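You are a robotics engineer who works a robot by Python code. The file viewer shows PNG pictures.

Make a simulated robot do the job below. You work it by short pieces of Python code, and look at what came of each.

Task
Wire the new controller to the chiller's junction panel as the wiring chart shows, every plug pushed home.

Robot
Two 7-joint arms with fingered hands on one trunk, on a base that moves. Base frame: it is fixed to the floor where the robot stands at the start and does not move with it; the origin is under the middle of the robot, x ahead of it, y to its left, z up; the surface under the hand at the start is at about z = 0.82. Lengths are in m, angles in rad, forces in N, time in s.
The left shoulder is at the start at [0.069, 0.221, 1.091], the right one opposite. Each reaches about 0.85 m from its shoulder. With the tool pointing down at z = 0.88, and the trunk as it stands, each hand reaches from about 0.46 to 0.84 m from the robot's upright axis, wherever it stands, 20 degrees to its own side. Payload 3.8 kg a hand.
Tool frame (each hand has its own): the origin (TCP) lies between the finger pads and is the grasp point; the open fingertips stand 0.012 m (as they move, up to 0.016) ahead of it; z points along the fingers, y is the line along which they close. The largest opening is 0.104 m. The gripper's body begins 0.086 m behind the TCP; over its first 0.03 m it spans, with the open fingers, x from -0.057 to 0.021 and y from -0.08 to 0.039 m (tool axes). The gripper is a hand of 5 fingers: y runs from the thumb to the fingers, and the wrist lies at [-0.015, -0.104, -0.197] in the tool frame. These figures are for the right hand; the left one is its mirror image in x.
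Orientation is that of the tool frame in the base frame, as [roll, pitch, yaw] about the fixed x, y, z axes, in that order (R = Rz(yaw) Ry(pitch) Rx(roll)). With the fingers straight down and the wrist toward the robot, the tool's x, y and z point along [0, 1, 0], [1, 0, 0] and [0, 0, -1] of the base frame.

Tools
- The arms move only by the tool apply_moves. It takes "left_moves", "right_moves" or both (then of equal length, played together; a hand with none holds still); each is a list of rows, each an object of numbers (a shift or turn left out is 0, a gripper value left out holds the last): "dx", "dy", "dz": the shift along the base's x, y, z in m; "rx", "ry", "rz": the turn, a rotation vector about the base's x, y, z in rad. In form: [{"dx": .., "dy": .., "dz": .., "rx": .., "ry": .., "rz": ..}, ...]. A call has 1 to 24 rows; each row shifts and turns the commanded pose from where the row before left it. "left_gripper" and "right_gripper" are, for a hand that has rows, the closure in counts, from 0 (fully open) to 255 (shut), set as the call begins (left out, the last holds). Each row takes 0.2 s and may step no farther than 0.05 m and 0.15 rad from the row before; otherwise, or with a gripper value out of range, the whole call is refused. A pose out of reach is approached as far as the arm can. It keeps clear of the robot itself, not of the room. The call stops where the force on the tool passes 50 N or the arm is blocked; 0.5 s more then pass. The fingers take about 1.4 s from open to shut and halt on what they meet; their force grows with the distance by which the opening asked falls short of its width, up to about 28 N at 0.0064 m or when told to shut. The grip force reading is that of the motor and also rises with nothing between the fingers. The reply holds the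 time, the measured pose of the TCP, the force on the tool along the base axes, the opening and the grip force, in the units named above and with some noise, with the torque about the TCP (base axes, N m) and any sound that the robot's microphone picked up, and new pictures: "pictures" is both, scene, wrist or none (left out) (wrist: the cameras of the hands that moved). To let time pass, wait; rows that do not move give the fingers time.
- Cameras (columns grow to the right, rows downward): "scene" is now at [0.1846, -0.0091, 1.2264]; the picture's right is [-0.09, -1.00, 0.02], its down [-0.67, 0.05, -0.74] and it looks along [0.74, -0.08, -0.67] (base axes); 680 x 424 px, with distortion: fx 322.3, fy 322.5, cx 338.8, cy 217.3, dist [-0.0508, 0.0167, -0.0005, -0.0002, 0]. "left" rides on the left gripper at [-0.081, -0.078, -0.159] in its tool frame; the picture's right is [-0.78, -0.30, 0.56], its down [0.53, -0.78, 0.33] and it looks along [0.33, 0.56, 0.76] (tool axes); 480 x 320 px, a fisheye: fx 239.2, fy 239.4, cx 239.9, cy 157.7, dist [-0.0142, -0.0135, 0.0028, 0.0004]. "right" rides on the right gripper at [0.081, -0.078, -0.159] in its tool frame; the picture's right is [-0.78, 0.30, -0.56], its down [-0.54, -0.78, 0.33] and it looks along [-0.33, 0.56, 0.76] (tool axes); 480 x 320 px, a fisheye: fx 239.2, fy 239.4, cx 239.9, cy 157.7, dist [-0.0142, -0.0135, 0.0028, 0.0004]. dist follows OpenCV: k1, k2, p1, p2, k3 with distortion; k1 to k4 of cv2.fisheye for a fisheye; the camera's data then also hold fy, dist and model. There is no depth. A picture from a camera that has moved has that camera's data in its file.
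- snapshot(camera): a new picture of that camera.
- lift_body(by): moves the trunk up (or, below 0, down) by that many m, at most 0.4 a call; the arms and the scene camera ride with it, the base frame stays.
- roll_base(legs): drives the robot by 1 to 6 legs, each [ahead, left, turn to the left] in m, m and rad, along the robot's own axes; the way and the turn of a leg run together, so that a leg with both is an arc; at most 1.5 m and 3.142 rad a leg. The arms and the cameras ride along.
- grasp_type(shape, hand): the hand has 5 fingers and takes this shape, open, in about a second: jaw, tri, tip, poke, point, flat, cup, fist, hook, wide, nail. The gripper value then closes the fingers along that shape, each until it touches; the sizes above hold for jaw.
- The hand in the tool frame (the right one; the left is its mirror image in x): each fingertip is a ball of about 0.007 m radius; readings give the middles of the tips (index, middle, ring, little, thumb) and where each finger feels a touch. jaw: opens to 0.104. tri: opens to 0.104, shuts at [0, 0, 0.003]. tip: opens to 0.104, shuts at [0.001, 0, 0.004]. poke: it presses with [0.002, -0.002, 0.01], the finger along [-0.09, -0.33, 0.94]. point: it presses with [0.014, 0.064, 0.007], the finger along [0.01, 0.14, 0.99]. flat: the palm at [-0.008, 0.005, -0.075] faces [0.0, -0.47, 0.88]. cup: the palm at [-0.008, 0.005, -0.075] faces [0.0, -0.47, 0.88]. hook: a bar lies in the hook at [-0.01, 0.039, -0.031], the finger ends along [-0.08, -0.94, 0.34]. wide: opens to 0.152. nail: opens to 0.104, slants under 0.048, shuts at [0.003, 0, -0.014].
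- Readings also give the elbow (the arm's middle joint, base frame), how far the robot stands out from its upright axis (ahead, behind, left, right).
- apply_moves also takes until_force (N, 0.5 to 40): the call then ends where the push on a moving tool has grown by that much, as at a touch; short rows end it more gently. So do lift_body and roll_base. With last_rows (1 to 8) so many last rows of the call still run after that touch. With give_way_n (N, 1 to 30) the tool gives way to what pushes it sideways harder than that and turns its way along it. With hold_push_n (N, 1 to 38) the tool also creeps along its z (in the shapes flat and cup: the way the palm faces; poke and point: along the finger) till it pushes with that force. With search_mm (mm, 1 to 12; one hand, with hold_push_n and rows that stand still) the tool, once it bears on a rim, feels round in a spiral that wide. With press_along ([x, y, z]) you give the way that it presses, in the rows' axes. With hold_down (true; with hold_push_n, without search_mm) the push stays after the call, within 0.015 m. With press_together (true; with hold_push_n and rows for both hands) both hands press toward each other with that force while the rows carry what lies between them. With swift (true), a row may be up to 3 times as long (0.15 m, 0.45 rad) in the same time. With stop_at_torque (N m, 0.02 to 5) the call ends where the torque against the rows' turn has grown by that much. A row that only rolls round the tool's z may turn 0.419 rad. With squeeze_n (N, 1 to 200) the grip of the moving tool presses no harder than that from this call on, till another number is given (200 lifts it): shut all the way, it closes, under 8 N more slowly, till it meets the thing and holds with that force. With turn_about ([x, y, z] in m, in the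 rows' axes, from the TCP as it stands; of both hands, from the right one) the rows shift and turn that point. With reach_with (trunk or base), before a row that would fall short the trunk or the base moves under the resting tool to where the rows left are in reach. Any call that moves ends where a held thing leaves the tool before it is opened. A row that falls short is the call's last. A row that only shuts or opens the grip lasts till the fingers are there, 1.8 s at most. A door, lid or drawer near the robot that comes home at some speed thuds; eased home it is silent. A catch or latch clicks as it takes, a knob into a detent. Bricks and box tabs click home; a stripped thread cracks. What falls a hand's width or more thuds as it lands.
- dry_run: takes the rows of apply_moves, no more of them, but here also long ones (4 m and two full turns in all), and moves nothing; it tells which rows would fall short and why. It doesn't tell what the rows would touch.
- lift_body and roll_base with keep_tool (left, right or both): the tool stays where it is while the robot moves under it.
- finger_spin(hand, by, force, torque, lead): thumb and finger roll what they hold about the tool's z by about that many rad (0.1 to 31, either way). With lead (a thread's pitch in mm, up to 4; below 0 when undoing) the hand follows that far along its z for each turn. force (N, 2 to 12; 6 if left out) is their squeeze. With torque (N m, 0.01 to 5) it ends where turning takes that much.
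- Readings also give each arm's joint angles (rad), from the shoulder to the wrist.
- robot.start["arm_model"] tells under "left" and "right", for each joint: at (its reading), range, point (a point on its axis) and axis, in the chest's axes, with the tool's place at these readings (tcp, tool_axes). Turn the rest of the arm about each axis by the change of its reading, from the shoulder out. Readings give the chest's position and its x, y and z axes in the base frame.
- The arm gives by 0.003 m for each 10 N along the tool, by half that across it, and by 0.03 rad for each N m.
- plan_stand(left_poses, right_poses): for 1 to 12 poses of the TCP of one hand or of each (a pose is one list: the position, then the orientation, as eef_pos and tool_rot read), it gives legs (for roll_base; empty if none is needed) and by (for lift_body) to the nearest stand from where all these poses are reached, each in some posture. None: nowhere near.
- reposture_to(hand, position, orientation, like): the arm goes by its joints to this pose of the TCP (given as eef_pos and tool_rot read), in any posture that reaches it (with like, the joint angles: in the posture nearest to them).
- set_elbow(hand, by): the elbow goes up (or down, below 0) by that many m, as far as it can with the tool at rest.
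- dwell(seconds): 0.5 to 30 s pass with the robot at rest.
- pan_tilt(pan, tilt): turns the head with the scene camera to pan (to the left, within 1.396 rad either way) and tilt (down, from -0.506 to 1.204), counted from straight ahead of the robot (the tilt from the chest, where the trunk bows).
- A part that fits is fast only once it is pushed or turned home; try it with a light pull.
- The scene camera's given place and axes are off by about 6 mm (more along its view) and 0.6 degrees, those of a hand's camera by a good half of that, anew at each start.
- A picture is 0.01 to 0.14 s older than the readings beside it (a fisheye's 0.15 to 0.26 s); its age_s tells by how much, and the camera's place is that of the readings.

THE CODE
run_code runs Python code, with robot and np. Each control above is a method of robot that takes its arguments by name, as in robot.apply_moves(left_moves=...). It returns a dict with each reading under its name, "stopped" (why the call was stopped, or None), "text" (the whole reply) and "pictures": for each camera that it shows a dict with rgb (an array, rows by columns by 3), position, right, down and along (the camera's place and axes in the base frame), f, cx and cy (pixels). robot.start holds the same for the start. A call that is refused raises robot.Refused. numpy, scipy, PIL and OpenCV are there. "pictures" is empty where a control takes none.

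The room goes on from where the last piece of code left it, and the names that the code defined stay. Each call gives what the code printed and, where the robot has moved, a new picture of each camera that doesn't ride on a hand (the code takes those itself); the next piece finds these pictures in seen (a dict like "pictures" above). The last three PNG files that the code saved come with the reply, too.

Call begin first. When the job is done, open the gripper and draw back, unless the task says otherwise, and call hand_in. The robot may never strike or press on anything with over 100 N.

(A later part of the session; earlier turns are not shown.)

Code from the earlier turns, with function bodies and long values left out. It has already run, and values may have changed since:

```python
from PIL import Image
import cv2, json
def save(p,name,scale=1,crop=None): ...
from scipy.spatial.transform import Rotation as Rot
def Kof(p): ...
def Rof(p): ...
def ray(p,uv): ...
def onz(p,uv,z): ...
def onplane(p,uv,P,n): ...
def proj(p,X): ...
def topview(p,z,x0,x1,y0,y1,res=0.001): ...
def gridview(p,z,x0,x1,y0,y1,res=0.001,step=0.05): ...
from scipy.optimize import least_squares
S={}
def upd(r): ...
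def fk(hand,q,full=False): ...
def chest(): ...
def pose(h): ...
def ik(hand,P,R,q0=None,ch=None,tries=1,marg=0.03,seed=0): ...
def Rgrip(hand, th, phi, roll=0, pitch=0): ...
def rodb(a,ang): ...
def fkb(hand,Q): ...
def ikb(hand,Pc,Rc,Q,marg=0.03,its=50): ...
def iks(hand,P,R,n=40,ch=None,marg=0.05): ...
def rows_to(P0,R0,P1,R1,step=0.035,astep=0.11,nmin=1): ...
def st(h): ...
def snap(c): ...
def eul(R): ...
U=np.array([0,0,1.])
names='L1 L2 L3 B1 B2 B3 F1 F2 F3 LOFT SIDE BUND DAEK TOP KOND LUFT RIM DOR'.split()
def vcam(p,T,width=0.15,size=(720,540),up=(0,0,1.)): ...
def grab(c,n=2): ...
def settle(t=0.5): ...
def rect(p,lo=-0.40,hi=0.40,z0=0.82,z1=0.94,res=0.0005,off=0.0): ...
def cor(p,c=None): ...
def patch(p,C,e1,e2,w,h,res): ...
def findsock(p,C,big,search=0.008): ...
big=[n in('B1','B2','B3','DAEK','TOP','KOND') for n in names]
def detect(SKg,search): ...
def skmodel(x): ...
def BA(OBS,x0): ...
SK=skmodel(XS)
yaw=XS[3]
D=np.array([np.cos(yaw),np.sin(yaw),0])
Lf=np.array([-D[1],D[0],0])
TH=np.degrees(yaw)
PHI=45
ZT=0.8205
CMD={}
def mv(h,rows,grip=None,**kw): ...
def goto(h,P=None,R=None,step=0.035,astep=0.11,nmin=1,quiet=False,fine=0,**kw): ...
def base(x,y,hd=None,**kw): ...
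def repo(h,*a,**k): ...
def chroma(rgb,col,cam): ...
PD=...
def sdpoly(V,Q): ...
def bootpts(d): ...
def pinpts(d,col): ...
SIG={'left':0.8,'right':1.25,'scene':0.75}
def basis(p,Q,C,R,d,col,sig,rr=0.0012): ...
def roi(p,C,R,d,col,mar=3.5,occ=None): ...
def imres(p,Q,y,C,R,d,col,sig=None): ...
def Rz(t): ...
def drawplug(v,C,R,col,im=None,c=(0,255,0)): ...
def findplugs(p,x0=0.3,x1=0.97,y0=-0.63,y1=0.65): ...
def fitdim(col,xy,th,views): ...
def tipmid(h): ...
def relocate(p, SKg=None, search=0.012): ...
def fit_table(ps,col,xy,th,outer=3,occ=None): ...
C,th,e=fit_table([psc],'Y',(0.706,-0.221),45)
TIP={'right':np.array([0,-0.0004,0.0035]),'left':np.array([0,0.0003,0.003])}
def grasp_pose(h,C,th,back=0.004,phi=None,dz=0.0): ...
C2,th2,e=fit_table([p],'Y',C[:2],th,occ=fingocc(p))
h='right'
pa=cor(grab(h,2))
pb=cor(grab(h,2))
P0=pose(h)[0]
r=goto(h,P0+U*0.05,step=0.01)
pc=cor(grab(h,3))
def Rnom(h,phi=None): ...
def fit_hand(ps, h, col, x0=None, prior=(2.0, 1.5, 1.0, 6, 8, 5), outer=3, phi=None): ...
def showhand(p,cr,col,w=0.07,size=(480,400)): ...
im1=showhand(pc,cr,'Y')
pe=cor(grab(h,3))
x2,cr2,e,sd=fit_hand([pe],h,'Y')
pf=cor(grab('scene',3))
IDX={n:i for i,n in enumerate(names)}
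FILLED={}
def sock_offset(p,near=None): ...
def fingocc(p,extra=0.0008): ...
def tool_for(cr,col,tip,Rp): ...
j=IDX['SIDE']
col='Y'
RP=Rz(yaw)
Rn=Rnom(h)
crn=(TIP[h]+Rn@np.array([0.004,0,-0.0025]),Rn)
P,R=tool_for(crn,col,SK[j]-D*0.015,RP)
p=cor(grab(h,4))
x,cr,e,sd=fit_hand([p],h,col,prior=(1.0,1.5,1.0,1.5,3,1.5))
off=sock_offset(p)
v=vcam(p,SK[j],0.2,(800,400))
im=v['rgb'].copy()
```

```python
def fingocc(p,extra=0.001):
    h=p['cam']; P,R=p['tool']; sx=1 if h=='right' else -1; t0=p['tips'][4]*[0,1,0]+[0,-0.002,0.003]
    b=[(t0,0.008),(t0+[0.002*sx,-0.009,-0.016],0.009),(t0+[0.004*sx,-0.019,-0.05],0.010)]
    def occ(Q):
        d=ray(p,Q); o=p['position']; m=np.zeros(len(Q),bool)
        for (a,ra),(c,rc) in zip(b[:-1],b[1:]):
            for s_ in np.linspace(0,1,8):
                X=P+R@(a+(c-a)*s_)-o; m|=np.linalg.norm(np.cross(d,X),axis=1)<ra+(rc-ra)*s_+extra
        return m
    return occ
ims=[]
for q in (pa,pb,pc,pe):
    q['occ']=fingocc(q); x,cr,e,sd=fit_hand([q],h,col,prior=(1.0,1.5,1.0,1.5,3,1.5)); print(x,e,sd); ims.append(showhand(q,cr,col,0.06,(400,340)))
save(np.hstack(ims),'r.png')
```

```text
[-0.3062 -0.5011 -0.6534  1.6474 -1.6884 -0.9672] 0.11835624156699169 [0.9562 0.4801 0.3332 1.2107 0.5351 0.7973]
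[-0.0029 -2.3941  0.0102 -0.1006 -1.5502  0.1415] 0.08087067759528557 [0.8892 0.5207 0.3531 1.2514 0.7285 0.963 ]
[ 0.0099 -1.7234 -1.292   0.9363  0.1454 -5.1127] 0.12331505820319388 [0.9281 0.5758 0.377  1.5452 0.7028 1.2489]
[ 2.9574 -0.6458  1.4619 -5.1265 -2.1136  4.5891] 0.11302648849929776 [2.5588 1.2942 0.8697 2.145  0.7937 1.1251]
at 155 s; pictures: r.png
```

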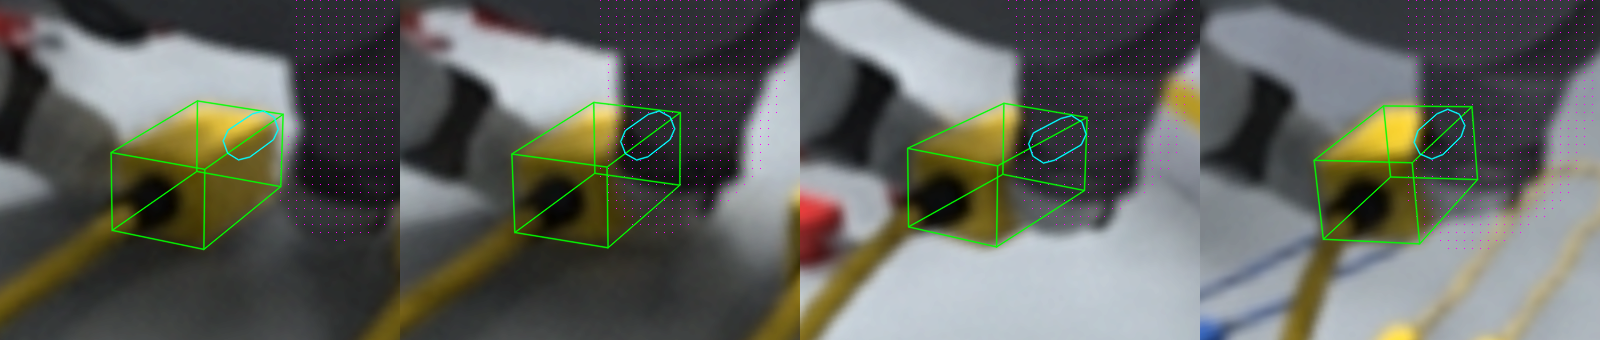

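```python
def mkcr(h,x,phi=None):
    Rn=Rnom(h,phi); C0=TIP[h]+Rn@np.array([0.004,0,-0.0025]); x=np.array(x,float)
    return C0+Rn@x[:3]*0.001,Rn@Rot.from_euler('xyz',x[3:],degrees=True).as_matrix()
def tiprel(h,cr,col,T):
    P,R=pose(h); d=PD[col]; return RP.T@(P+R@(cr[0]+cr[1][:,0]*(d['L']/2+d['pl']))-T)*1000
def vec(v): return dict(dx=v[0],dy=v[1],dz=v[2])
def Fp(h): return (RP.T@np.array(S[h+'_contact_force'])).round(1)
def extra(r): 
    return [l for l in r['text'].split('\n') if not l.startswith(('left','right','trunk','robot x','stands','chest','head','clock'))]
cr=mkcr(h,[0,-1.8,-0.3,0,-1,0]); T=SK[j]+off[0]
P,R=tool_for(cr,col,T-D*0.006,RP); goto(h,P,R,step=0.005,fine=3); settle(); print(tiprel(h,cr,col,T),Fp(h))
for k in range(7):
    r=mv(h,[vec(D*0.001)]*2,until_force=2.5); settle(); print(tiprel(h,cr,col,T),Fp(h),r['stopped'],extra(r))
    if r['stopped'] or Fp(h)[0]<-2.5: break
p=cor(grab(h,3)); save(vcam(p,SK[j]-D*0.02,0.12,(600,400)),'r.png')
```

```text
[-6.0686 -1.13    0.4808] [-0.6  1.1 -0.4]
[-4.0488  0.4112 -0.3192] [ 0.  -0.3 -0.8] None []
[-0.8744 -1.0356 -0.5192] [ 0.2  0.5 -0.5] None []
[ 0.6456  0.6406 -1.7192] [ 0.3 -0.3  0.6] None []
[ 2.4704 -2.0468 -0.0143] [-0.2 -0.6  1.3] stopped in row 2 (right hand): the force on the tool changed by as much as was asked; the commanded pose now lies on the row's line, as far along as the tool got ["stopped in row 2 (right hand): the force on the tool changed by as much as was asked; the commanded pose now lies on the row's line, as far along as the tool got"]
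at 166 s; pictures: scene, r.png
```

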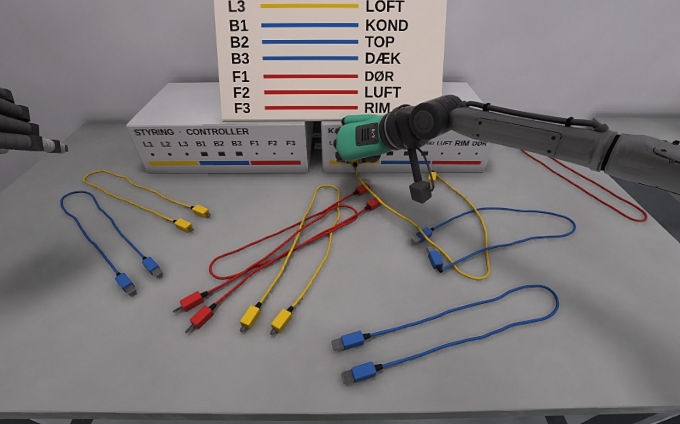

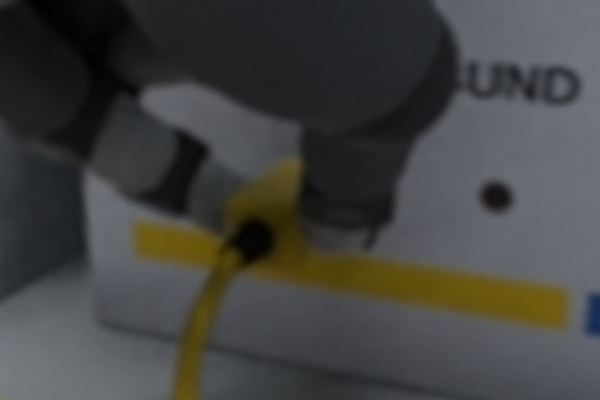

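```python
r=mv(h,[{}]*3,hold_push_n=10,search_mm=4,press_along=[float(a) for a in D]); print(extra(r)); print(tiprel(h,cr,col,T),Fp(h),S[h+'_torque'])
settle(); print(tiprel(h,cr,col,T),Fp(h)); st(h)
p2=cor(grab(h,3)); p2['occ']=None
save(np.hstack([vcam(p,SK[j]-D*0.02,0.12,(600,400))['rgb'],vcam(p2,SK[j]-D*0.02,0.12,(600,400))['rgb']])*2,'r.png')
```

```text
['the right tool went since the first touch: [0.0041, 0.0006, 0.0005]']
[7.8245 0.2215 0.4   ] [-5.7 -2.9  0.7] [-0.03, 0.02, -0.03]
[7.8294 0.1217 0.4   ] [-6.  -1.7  0.8]
right [ 0.7764 -0.0723  0.8738] q [ 1.72  0.49 -1.66  1.25  1.66 -0.49 -1.14] F [-6.1, -1.4, 0.8] gap 0.008 gf 28.2 elbow [0.3773, -0.3599, 1.0679]
at 184 s; pictures: scene, r.png
```

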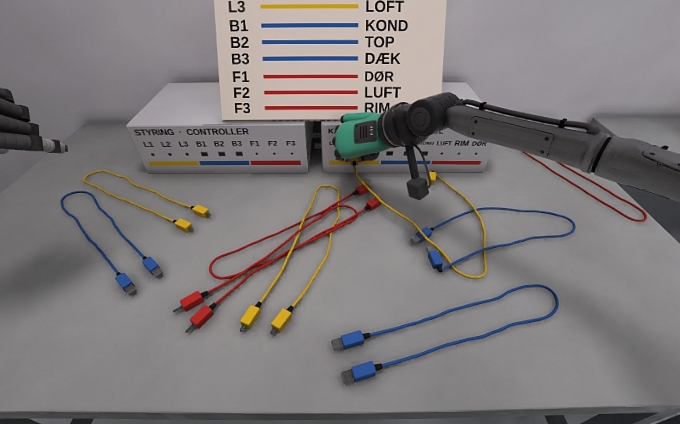

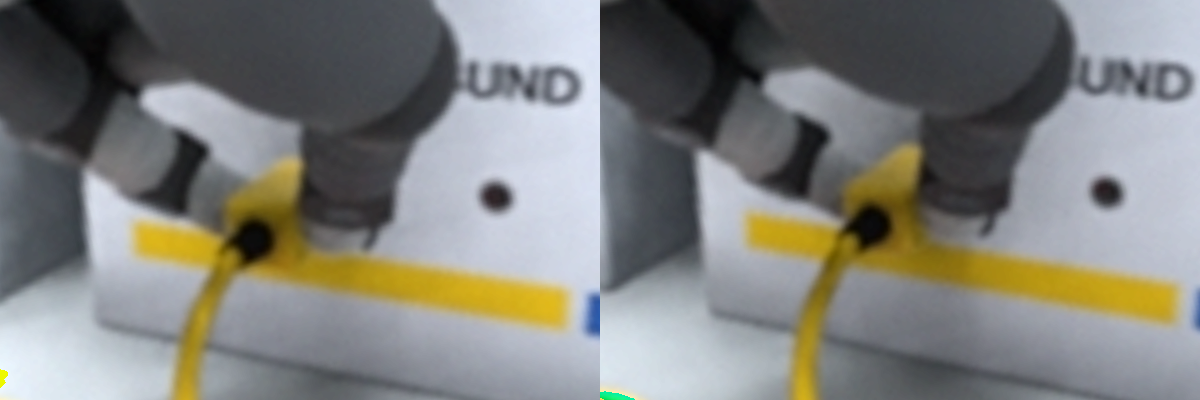

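```python
goto('left',[0.70,0.16,0.97],Rgrip('left',-30,35),grip=230); goto('left',[0.75,0.06,0.95],Rgrip('left',-30,35)); settle(); st('left'); st('right')
pl=cor(grab('left',4)); v=vcam(pl,SK[j]-D*0.015,0.10,(600,450)); P,R=pose(h)
im=np.clip(v['rgb']*1.5,0,255).astype(np.uint8)
save(np.hstack([im,drawplug(v,P+R@cr[0],R@cr[1],col,im.copy()),vcam(pl,SK[j]-D*0.015,0.4,(600,450))['rgb']]),'l.png')
```

```text
left [0.7488 0.06   0.9518] q [ 1.76  0.57 -1.42  1.01  2.2  -1.19 -1.91] F [0.0, 0.1, -0.5] gap 0.0112 gf 0.0 elbow [0.4136, 0.3318, 1.0898]
right [ 0.7768 -0.0723  0.8738] q [ 1.72  0.49 -1.66  1.25  1.66 -0.49 -1.14] F [-5.4, -1.8, 1.6] gap 0.008 gf 27.7 elbow [0.3765, -0.3559, 1.0726]
at 188 s; pictures: scene, l.png
```

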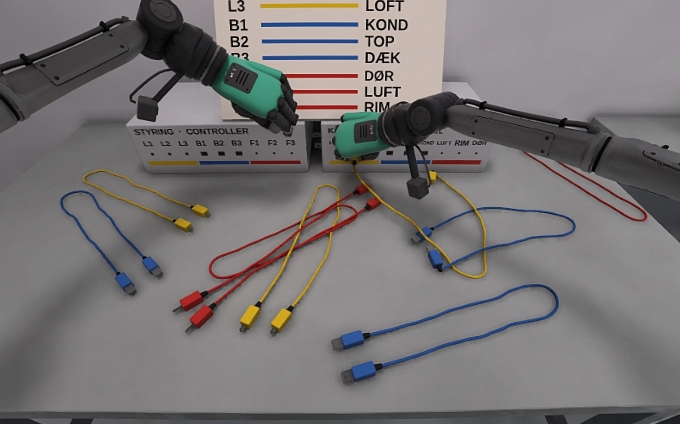

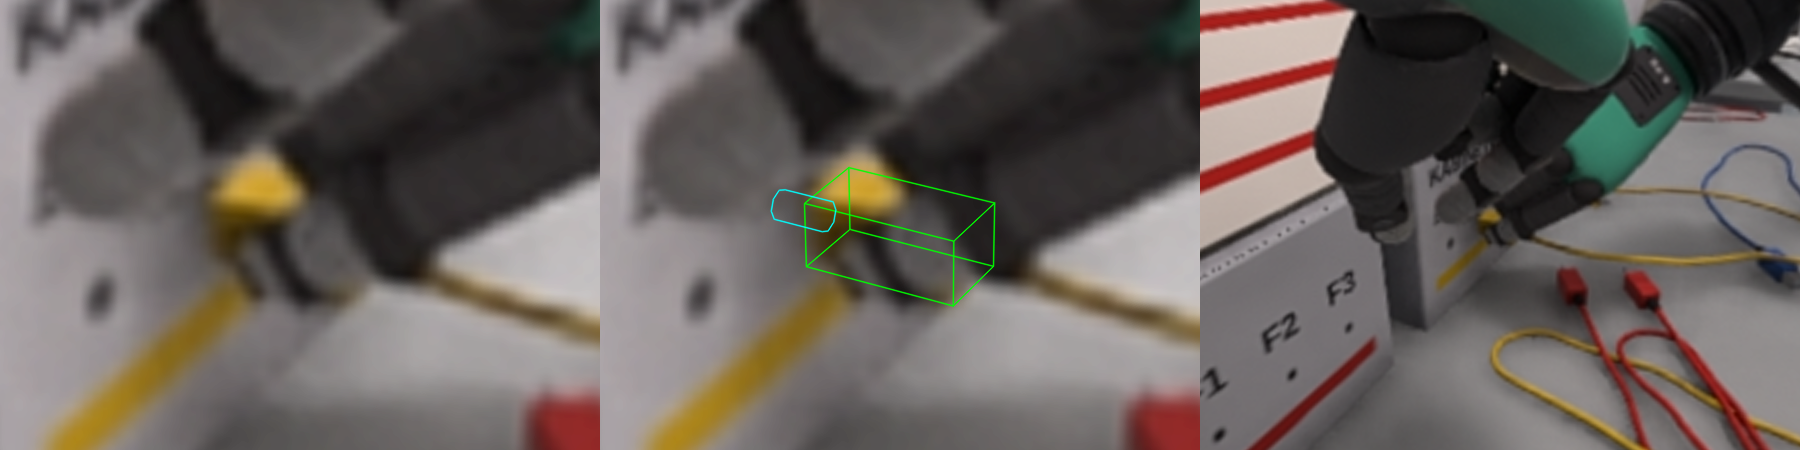

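```python
CMD.pop(h,None)
for k in range(12):
    r=mv(h,[vec(D*0.001),{},{},{}]); print(tiprel(h,cr,col,T).round(1),Fp(h),S[h+'_torque'],S[h+'_finger_gap'],extra(r))
    if r['stopped'] or Fp(h)[0]<-19: break
pl2=cor(grab('left',4)); v2=vcam(pl2,SK[j]-D*0.015,0.10,(600,450))
p3=cor(grab(h,3))
save(np.hstack([np.clip(a*1.5,0,255).astype(np.uint8) for a in (v['rgb'],v2['rgb'],vcam(p3,SK[j]-D*0.02,0.12,(600,450))['rgb'])]),'l.png')
```

```text
[9.3 0.2 0.9] [-8.1 -3.   1.7] [-0.01, 0.04, -0.06] 0.008 []
[9.6 0.4 1. ] [-9.3 -4.6  1.7] [0.03, 0.02, -0.06] 0.0081 []
[9.7 0.5 1. ] [-10.4  -3.5   1.3] [-0.05, 0.0, -0.09] 0.0081 []
[10.2 -0.5 -0.5] [-11.5  -2.9   1.3] [-0.01, 0.0, -0.05] 0.0081 []
[10.7  0.6  0.5] [-13.9  -5.    1.2] [-0.01, 0.03, -0.07] 0.0081 []
[11.   0.7  1.2] [-11.4  -3.9   0.6] [0.02, 0.03, -0.07] 0.0081 ['heard: snap']
[11.5  0.8  1.5] [-14.3  -5.1   2.1] [0.0, 0.03, -0.09] 0.0082 []
[12.5  0.3  0.4] [-15.3  -5.1   2.5] [-0.04, 0.03, -0.08] 0.0082 []
[12.9  0.9  0.8] [-16.7  -5.1   2.4] [-0.07, 0.02, -0.05] 0.0077 []
[12.6  1.4  1.7] [-18.5  -3.9   1.8] [-0.05, 0.07, -0.05] 0.0076 []
[12.5  0.9  1.4] [-19.4  -4.2   2.9] [-0.06, 0.1, -0.03] 0.0076 []
at 198 s; pictures: scene, l.png
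```

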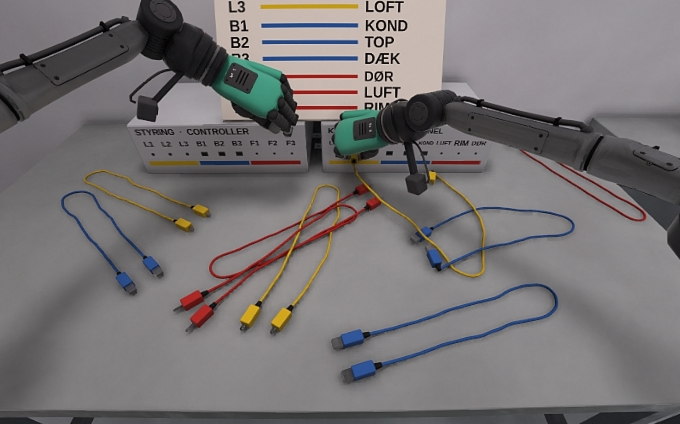

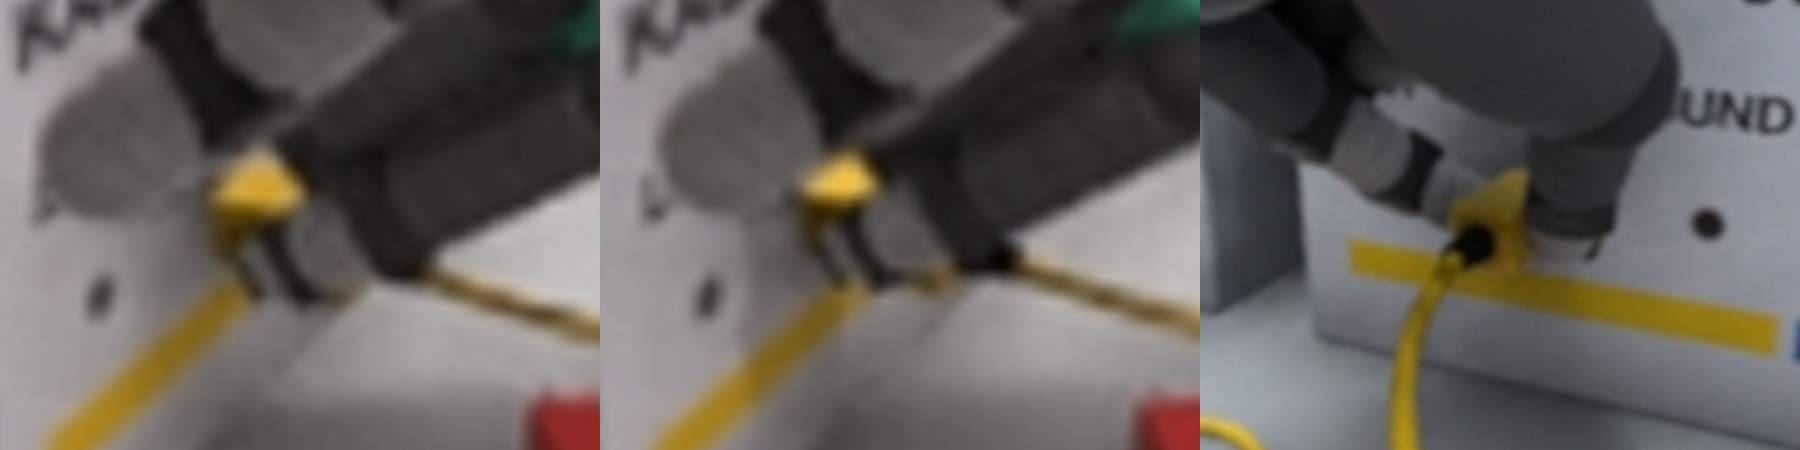

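```python
def relax(h,target=-2.0,n=8):
    for k in range(n):
        F=RP.T@np.array(S[h+'_contact_force'])
        if F[0]>target-1.5 and abs(F[1])<2.5 and abs(F[2])<2.5: break
        d=np.clip(np.array([min(F[0]-target,0),F[1],F[2]])*0.0004,-0.004,0.004)
        mv(h,[vec(RP@d),{},{},{}])
    return Fp(h)
print(relax(h),tiprel(h,cr,col,T))
r=mv(h,[{},{},{}],grip=200); print(extra(r)); st(h)
r=mv(h,[vec(U*0.005-D*0.001)]*4+[vec(U*0.01-D*0.012)]*4); print(extra(r)); st(h)
FILLED['SIDE']='Y'
goto('left',[0.76,0.06,0.97],Rgrip('left',-30,35)); settle()
pl2=cor(grab('left',4)); v2=vcam(pl2,SK[j]-D*0.015,0.10,(600,450)); p3=cor(grab(h,3)); v3=vcam(p3,SK[j]-D*0.02,0.12,(600,450))
ims=[]
for q,v in((pl2,v2),(p3,v3)):
    o=sock_offset(q); print(o); ims.append(drawplug(v,SK[j]+o[0]-D*PD[col]['L']/2,RP,col,np.clip(v['rgb']*1.4,0,255).astype(np.uint8)))
save(np.hstack([np.clip(v2['rgb']*1.4,0,255).astype(np.uint8)]+ims),'l.png')
```

```text
[-2.5  0.7  1.2] [11.6096  1.1236  2.0495]
[]
right [ 0.7815 -0.073   0.8746] q [ 1.71  0.48 -1.64  1.23  1.67 -0.5  -1.17] F [-0.1, 0.7, -0.1] gap 0.0265 gf 0.0 elbow [0.3785, -0.3541, 1.0657]
[]
right [ 0.7303 -0.0719  0.9342] q [ 1.87  0.63 -1.7   1.54  1.52 -0.55 -0.86] F [0.4, 0.6, -0.5] gap 0.0264 gf 0.0 elbow [0.3597, -0.3933, 1.1058]
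(array([-0.0005, -0.0003,  0.0002]), ['B3', 'F1', 'F2', 'F3', 'LOFT', 'BUND'], np.float64(0.04851566203930037))
(array([ 0.0002, -0.0001, -0.0001]), ['F1', 'F2', 'F3', 'LOFT', 'BUND', 'DAEK', 'TOP'], np.float64(0.08666069435156531))
at 206 s; pictures: scene, l.png
```

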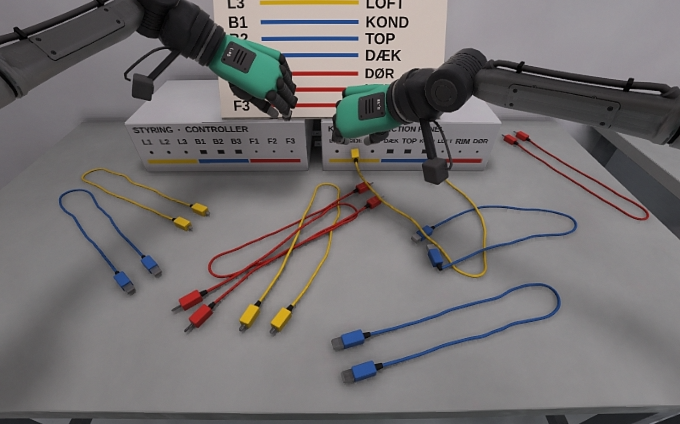

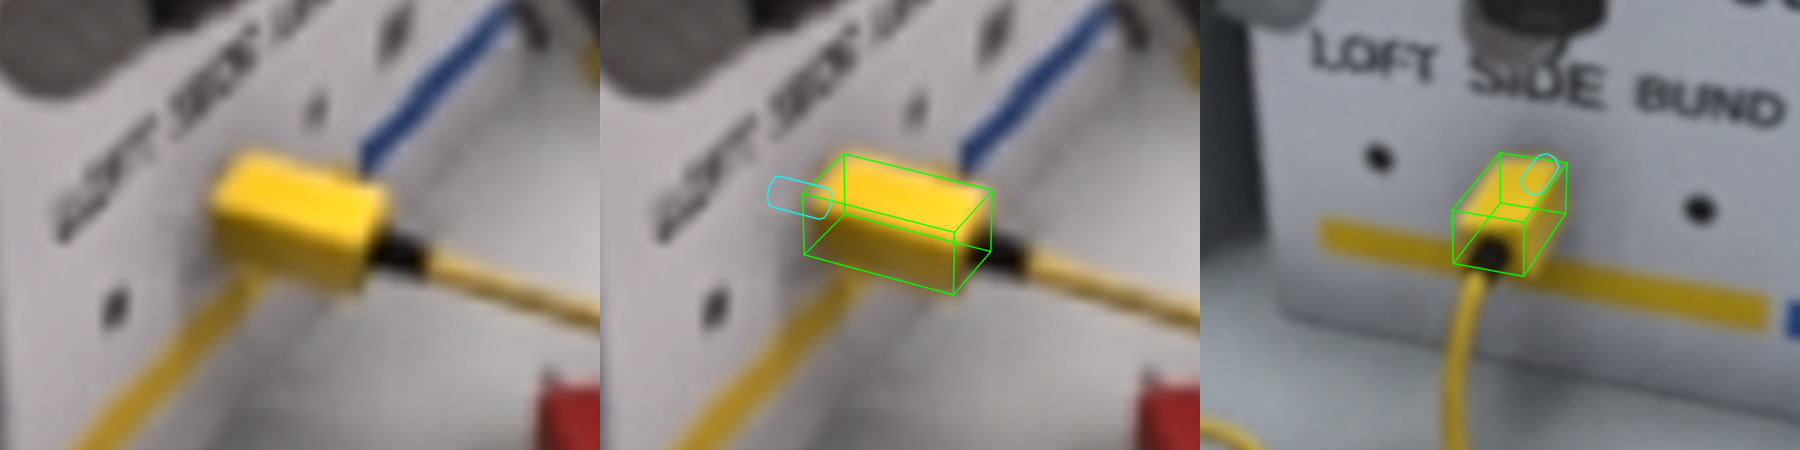

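```python
def park(h,z=1.05):
    bx,by,bh=S['robot x, y, heading']; sg=1 if h=='left' else -1
    P0,R0=pose(h)
    if P0[2]<0.95: goto(h,[P0[0]-(0.03 if P0[0]>0.7 else 0),P0[1],0.96])
    goto(h,np.array([bx,by,z])+D*0.47+Lf*0.38*sg,Rgrip(h,TH,PHI))
def overview(name='top.png',x0=0.32,x1=0.96,y0=-0.64,y1=0.62,res=0.001):
    p=cor(grab('scene',2)); save(gridview(p,ZT+0.004,x0,x1,y0,y1,res),name); return p
park('left'); park('right')
psc=overview()
for o in findplugs(psc): print(o[0],np.round(o[1:],3))
```

```text
Y [  0.854  -0.084 654.   ]
Y [   0.846    0.318 1272.   ]
Y [  0.828  -0.051 641.   ]
Y [  0.825  -0.112 625.   ]
Y [  0.768  -0.239 565.   ]
Y [  0.687   0.219 609.   ]
Y [  0.652   0.24  552.   ]
Y [  0.466   0.095 516.   ]
Y [  0.459   0.052 499.   ]
R [  0.917  -0.507 788.   ]
R [  0.902  -0.469 716.   ]
R [  0.834   0.083 957.   ]
R [  0.733  -0.088 447.   ]
R [  0.689  -0.105 439.   ]
R [  0.493   0.182 558.   ]
R [  0.468   0.162 527.   ]
B [   0.821   -0.192 1166.   ]
B [  0.564   0.267 406.   ]
B [  0.553  -0.185 438.   ]
B [  0.534   0.297 401.   ]
B [  0.426  -0.042 439.   ]
B [  0.385  -0.052 413.   ]
at 214 s; pictures: scene, top.png
```

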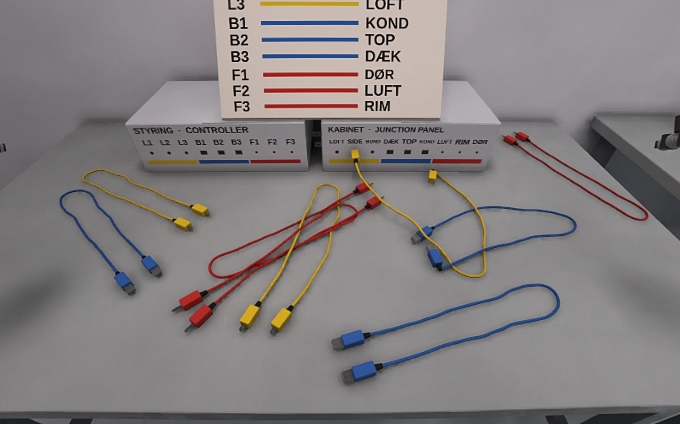

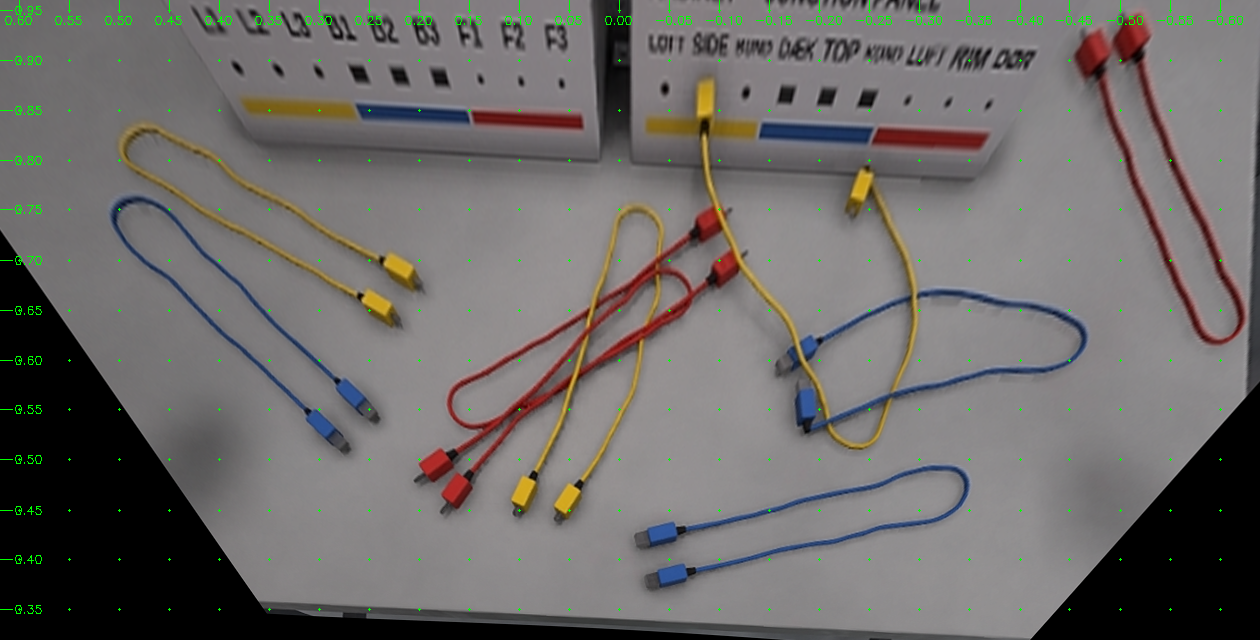

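```python
goto('right',[0.72,-0.26,0.93],Rgrip('right',0,35)); settle(); pa=cor(grab('right',3))
goto('right',[0.62,-0.17,0.93],Rgrip('right',0,25)); settle(); pb=cor(grab('right',3))
A=np.array([0.768,-0.239,0.826]); B=np.array([0.57,-0.19,0.826])
save(np.vstack([np.hstack([vcam(p,A,0.12,(500,375))['rgb'] for p in (pa,pb,psc)]),np.hstack([vcam(p,B,0.16,(500,375))['rgb'] for p in (pa,pb,psc)])]),'r.png')
```

```text
at 219 s; pictures: scene, r.png
```

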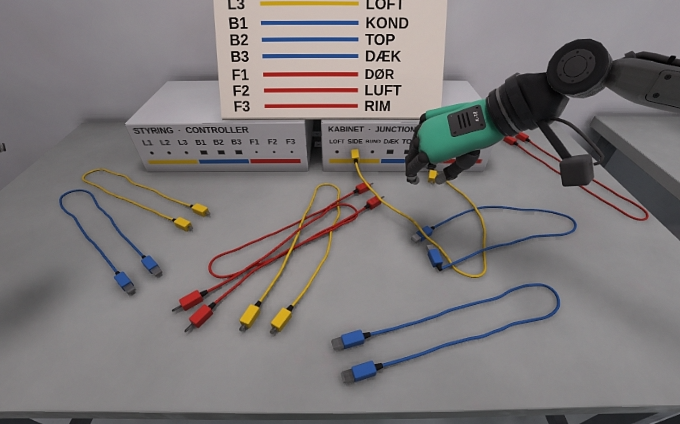

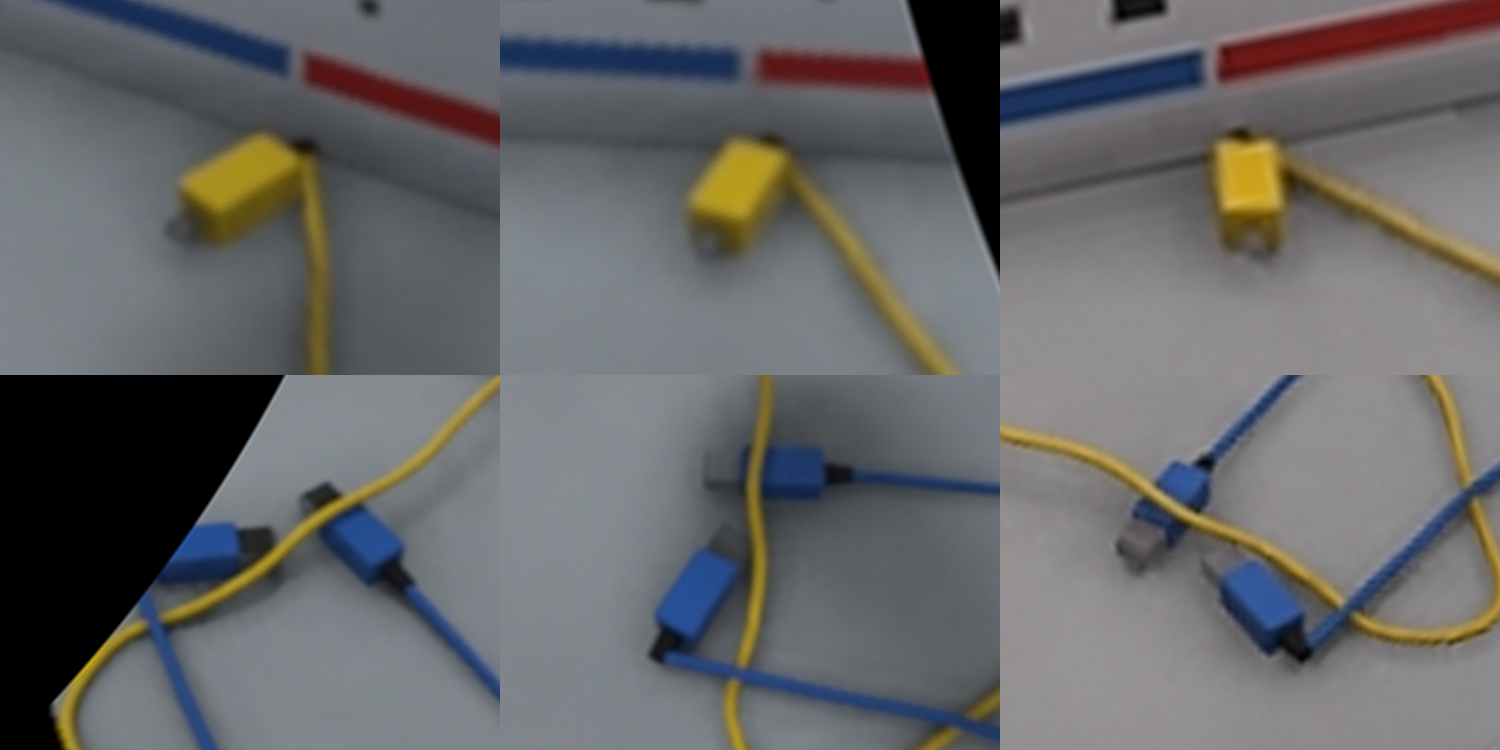

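```python
def wrap(a): return (a+180)%360-180
def hv(th): t=np.radians(th); return np.array([np.cos(t),np.sin(t),0])
def reach(h,P,R):
    P0,R0=CMD.get(h,pose(h)); rows=rows_to(P0,R0,np.array(P),R,0.1,0.3)
    return robot.dry_run(**{h+'_moves':[{k:float(v) for k,v in x.items()} for x in rows]})['text']
def turn_to(h,P,th,phi=None,**kw):
    # go to P with the hand heading th, turning the way the wrist can (never through the back)
    phi=PHI if phi is None else phi
    P0,R0=CMD.get(h,pose(h)); y=R0[:,1]*(1 if h=='right' else -1); t0=np.degrees(np.arctan2(y[1],y[0]))-90
    mid=-50 if h=='right' else 50; t0=mid+wrap(t0-mid); th=mid+wrap(th-mid); P=np.array(P,float)
    if abs(th-t0)>100:
        r=goto(h,(P0+P)/2,Rgrip(h,(t0+th)/2,phi),**kw)
        if r['stopped']: return r
    return goto(h,P,Rgrip(h,th,phi),**kw)
PK={}
def hover(h,col,xy,th,rev=False,phi=None,back=0.004,grip=188,scene=None,zup=0.07):
    phi=PHI if phi is None else phi
    C,t1,e1=fit_table([scene],col,xy,th) if scene is not None else (np.r_[xy,ZT+0.006],th,0)
    P,R=grasp_pose(h,C,t1+180*rev,back,phi)
    P0=pose(h)[0]
    if P0[2]<P[2]+zup-0.01: goto(h,[P0[0],P0[1],P[2]+zup])
    turn_to(h,P+U*zup,t1+180*rev,phi,grip=grip); goto(h,P+U*0.025,R,step=0.02,until_force=6); settle()
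    p=cor(grab(h,3)); C2,t2,e2=fit_table([p],col,C[:2],t1,occ=fingocc(p))
    print('scene',C[:2],round(t1,1),round(e1,3),'wrist',C2[:2],round(t2,1),round(e2,3)); st(h)
    d=hv(t1); dc=C2-C
    if scene is not None: Cm=C+dc-0.5*d*(dc@d); tm=t1+wrap(t2-t1)*0.5
    else: Cm,tm=C2,t2
    PK.update(h=h,col=col,C=Cm,th=tm,rev=rev,phi=phi,back=back,dis=np.linalg.norm(dc),dth=wrap(t2-t1))
    v=vcam(p,C2+U*0.008,0.10,(480,360)); ims=[drawplug(v,C2,Rz(np.radians(t2)),col,np.clip(v['rgb']*1.3,0,255).astype(np.uint8))]
    if scene is not None: v=vcam(scene,C,0.10,(480,360)); ims.append(drawplug(v,C,Rz(np.radians(t1)),col))
    PK['ims']=ims; return ims
def pinch(lift=0.04):
    h,col=PK['h'],PK['col']; P,R=grasp_pose(h,PK['C'],PK['th']+180*PK['rev'],PK['back'],PK['phi'])
    r=goto(h,P+U*0.014,R,step=0.01,fine=1); r=goto(h,P+U*0.004,R,step=0.004,until_force=4)
    if r['stopped'] and pose(h)[0][2]>P[2]+0.005: print('met something'); st(h); return False
    r=mv(h,[dict(dz=-0.001)]*8,until_force=1.8); zt=pose(h)[0][2]-P[2]
    mv(h,[dict(dz=0.0004),{},{}]); pa=cor(grab(h,3)); zc=pose(h)[0][2]-P[2]
    C2,t2,e2=fit_table([pa],col,PK['C'][:2],PK['th'],outer=2,occ=fingocc(pa))
    P1,R1=pose(h); Rn=Rnom(h,PK['phi']); C0=TIP[h]+Rn@np.array([0.004,0,-0.0025])
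    xa=np.r_[Rn.T@(R1.T@((C2+PK['C'])/2-P1)-C0)*1000,0,0,wrap(t2-PK['th'])]
    print('touch dz',round(zt*1000,1),bool(r['stopped']),'close dz',round(zc*1000,1),'open fit',xa.round(1),(C2-PK['C'])*1000,round(e2,3))
    mv(h,[{}],grip=255); settle(); pb=cor(grab(h,2))
    r=goto(h,pose(h)[0]+U*lift,step=0.01); settle(); st(h); pc=cor(grab(h,3))
    PK.update(xa=xa,pa=pa,pb=pb,pc=pc)
    PK['ims2']=[np.clip(vcam(p,p['tool'][0],0.08,(400,360))['rgb']*1.4,0,255).astype(np.uint8) for p in(pa,pb,pc)]
    return S[h+'_finger_force']>15 and S[h+'_finger_gap']>0.004
ims=hover('right','Y',(0.768,-0.239),165,rev=True,phi=48,back=0.004,scene=psc)
save(np.hstack(ims),'r.png')
```

```text
scene [ 0.7639 -0.2375] 161.1 0.137 wrist [ 0.7646 -0.238 ] 159.3 0.132
right [ 0.7595 -0.2335  0.8541] q [ 1.84  0.82 -1.94  1.49  1.24 -0.27 -0.63] F [0.5, 0.5, 0.4] gap 0.0295 gf 0.1 elbow [0.3215, -0.4345, 1.0956]
at 223 s; pictures: scene, r.png
```

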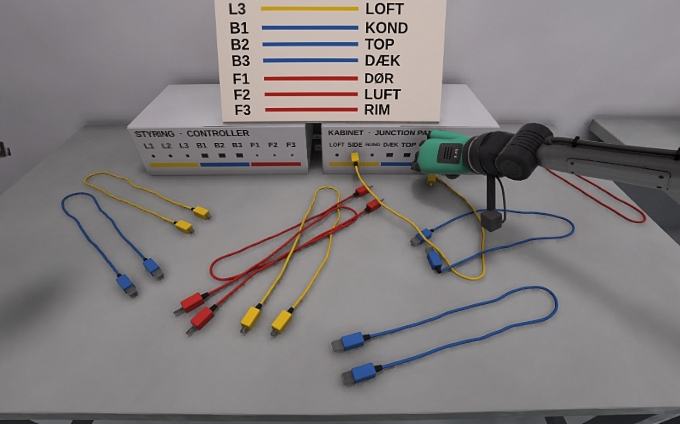

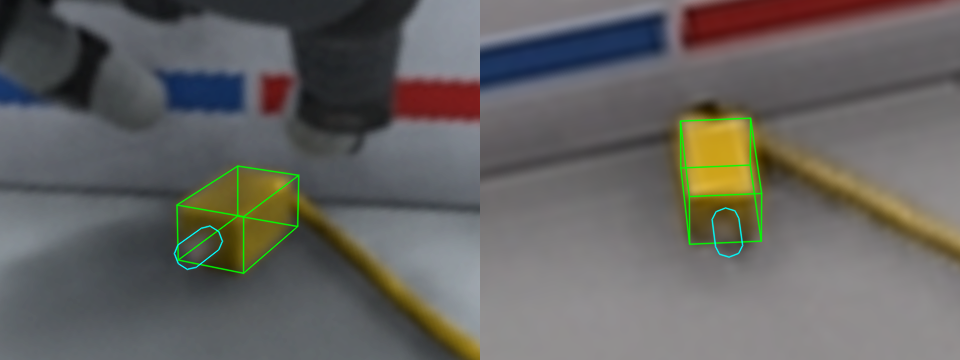

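```python
ok=pinch(0.03); print(ok); save(np.hstack(PK['ims2']),'r.png')
```

```text
touch dz 0.9 True close dz 0.7 open fit [-3.8 -1.4  0.   0.   0.   1.8] [-3.1987 -0.3869  0.    ] 0.088
right [ 0.7607 -0.235   0.8634] q [ 1.84  0.84 -1.91  1.51  1.21 -0.3  -0.6 ] F [-1.5, 0.0, -0.9] gap 0.0073 gf 28.0 elbow [0.3153, -0.4386, 1.0966]
True
at 232 s; pictures: scene, r.png
```

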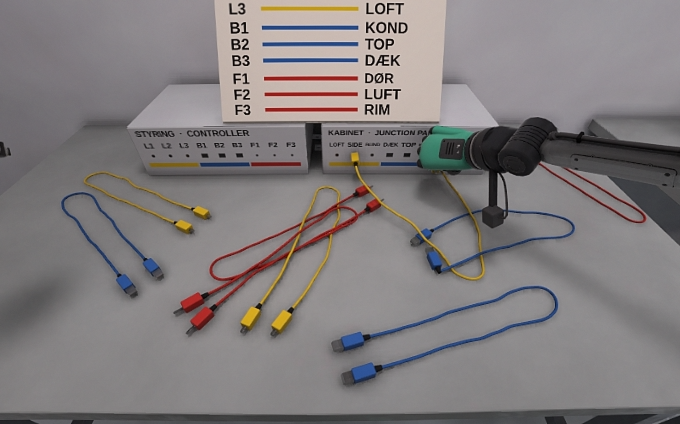

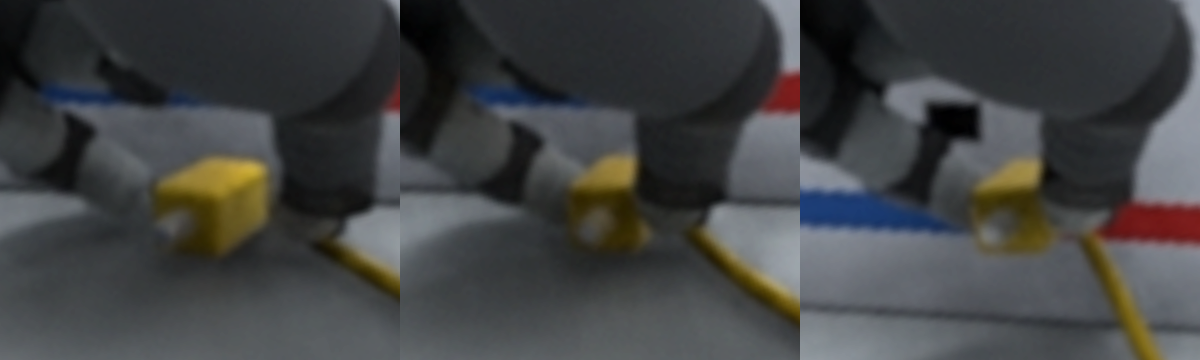

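```python
h='right'
goto(h,[0.70,-0.23,0.92],step=0.02); turn_to(h,[0.58,-0.13,0.99],-50,48,step=0.02); 
pa=cor(grab('scene',1))
turn_to(h,[0.56,-0.02,0.98],-80,48,step=0.02); base(0.06,0.12); st(h)
save(np.hstack([pa['rgb'],grab('scene',1)['rgb']]),'s1.png',1.2)
```

```text
base [0.0583, 0.1206, -0.062] None
right [0.5571 0.1029 0.9807] q [ 2.1   0.04 -1.74  1.7   1.01 -1.93  1.  ] F [0.8, 1.1, -0.7] gap 0.0061 gf 28.1 elbow [0.3937, -0.1033, 1.1777]
at 240 s; pictures: scene, s1.png
```

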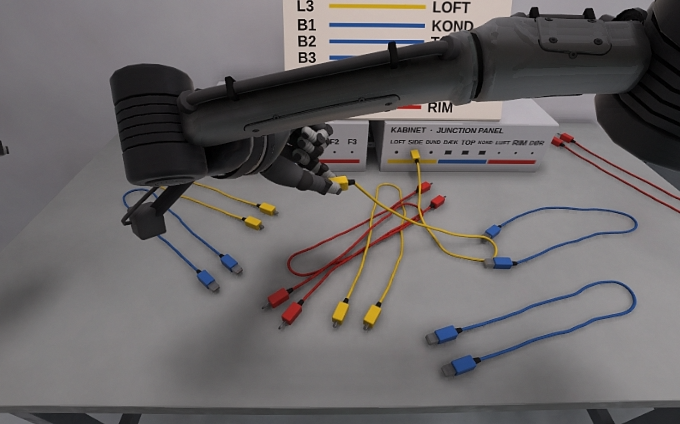

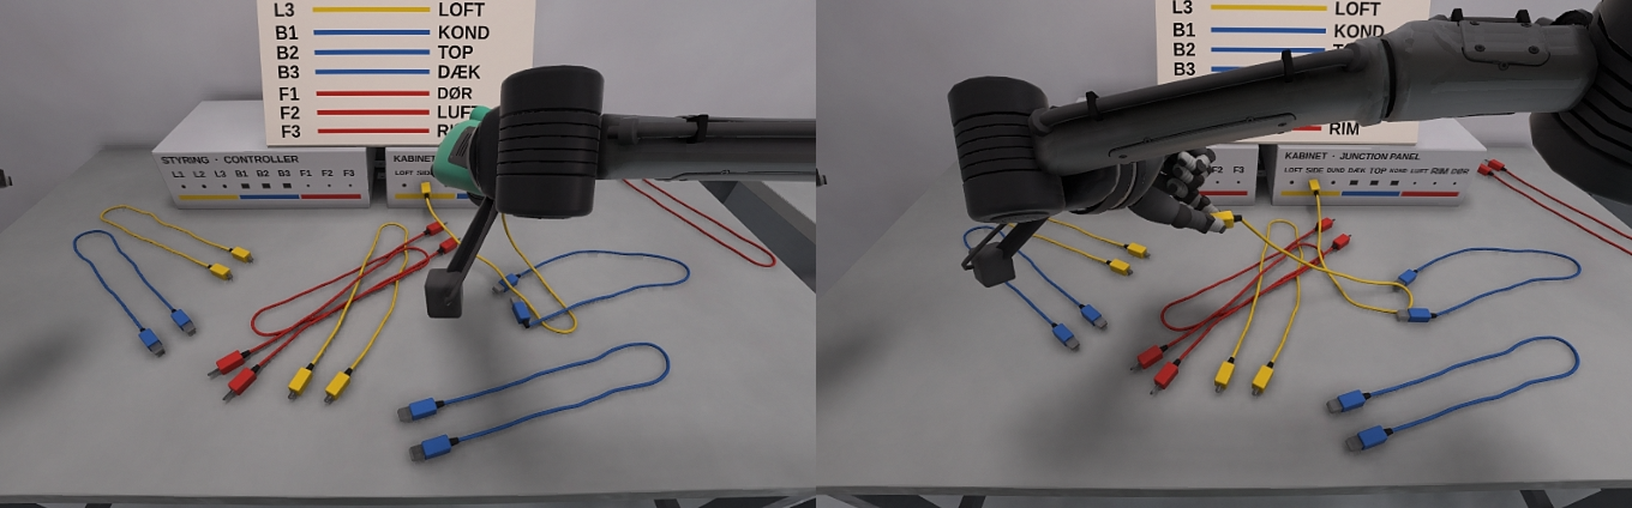

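```python
def putdown(h,xy,th,phi=None,up=0.08):
    phi=PHI if phi is None else phi
    P,R=grasp_pose(h,np.r_[xy,0],th,0.004,phi)
    turn_to(h,P+U*0.05,th,phi,step=0.02); goto(h,P+U*0.008,R,step=0.015,until_force=5)
    r=mv(h,[dict(dz=-0.001)]*12,until_force=2.0); print('down',round((pose(h)[0][2]-P[2])*1000,1),bool(r['stopped']))
    mv(h,[dict(dz=0.0003),{},{}]); mv(h,[{},{}],grip=185); r=goto(h,pose(h)[0]+U*0.02,step=0.007); goto(h,pose(h)[0]+U*up)
print(reach(h,*grasp_pose(h,[0.63,0.16,0],-80,0.004,48)))
putdown(h,(0.63,0.16),-80,48); park('right'); psc=overview()
for o in findplugs(psc,x1=0.79): print(o[0],np.round(o[1:],3))
```

```text
every row is in reach
right fingertips at the last pose, as now bent (base frame): [[0.643, 0.165, 0.828], [0.623, 0.202, 0.877], [0.622, 0.195, 0.893], [0.621, 0.191, 0.906], [0.62, 0.161, 0.83]]
goto right stopped: stopped in row 3 (right hand): the held thing left the tool; the commanded pose is now the measured one err [ 0.001  -0.0022  0.005 ] 0.003 F [-0.1, 0.2, 0.1]
down 4.3 True
Y [  0.686   0.218 636.   ]
Y [  0.668   0.158 680.   ]
Y [  0.651   0.239 588.   ]
Y [  0.466   0.094 458.   ]
Y [  0.459   0.051 458.   ]
R [  0.735  -0.092 417.   ]
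R [  0.691  -0.107 481.   ]
R [  0.494   0.182 511.   ]
R [  0.469   0.162 465.   ]
B [  0.608  -0.183 443.   ]
B [  0.564   0.266 411.   ]
B [  0.538  -0.17  485.   ]
B [  0.534   0.296 398.   ]
B [  0.426  -0.043 423.   ]
B [  0.385  -0.054 410.   ]
at 257 s; pictures: scene, top.png
```

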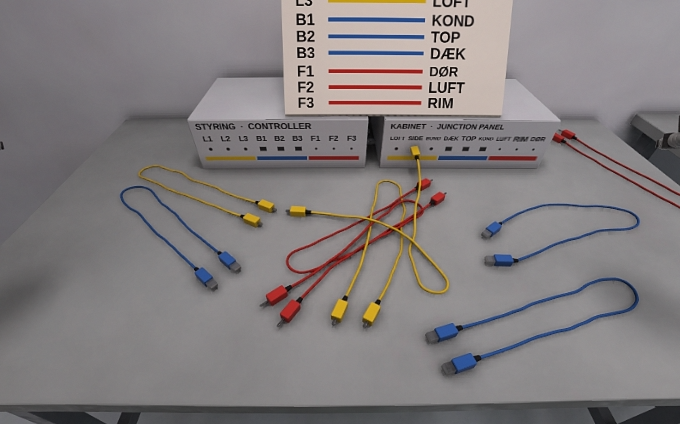

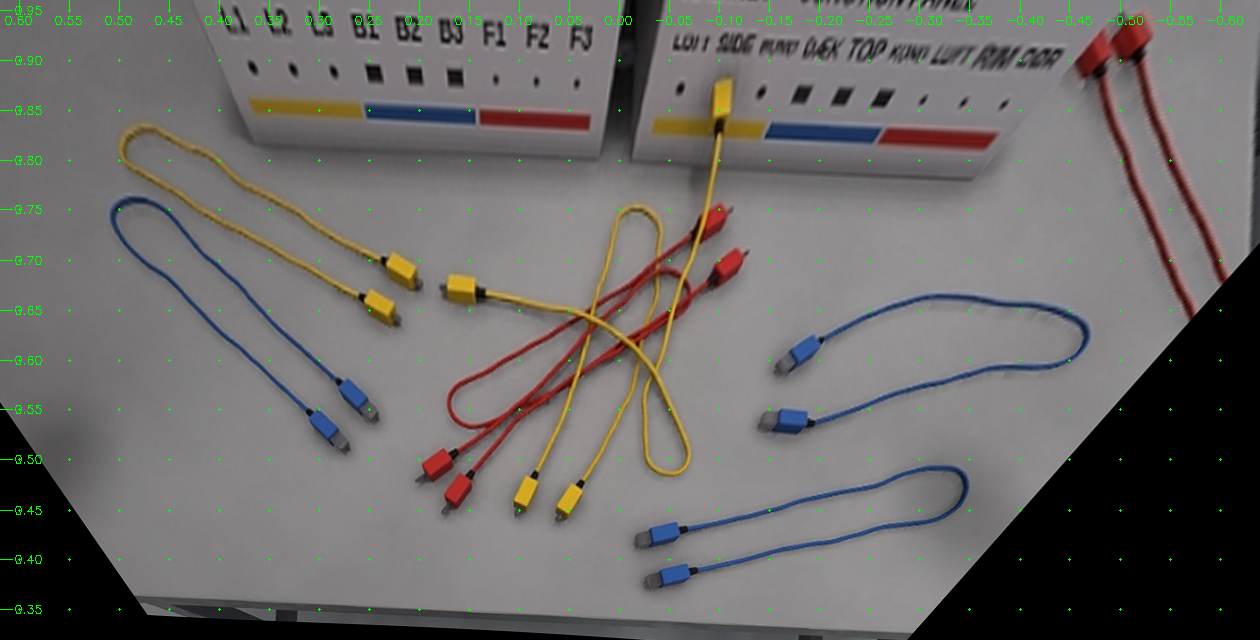

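```python
im=Image.open('s1.png'); x0=int((680+340)*1.2); y0=int(185*1.2)
im.crop((x0-70,y0-55,x0+50,y0+35)).resize((720,540),Image.BICUBIC).save('z.png')
for k in('pa','pb','pc'): print(PK[k]['tips'][[0,4]].ravel())
```

```text
[ 0.      0.0215  0.0036 -0.0007 -0.0222  0.0021]
[ 0.0016  0.0092  0.004  -0.0015 -0.0142  0.0018]
[ 0.0026  0.0105  0.0041 -0.0006 -0.0126  0.0011]
at 257 s; pictures: z.png
```

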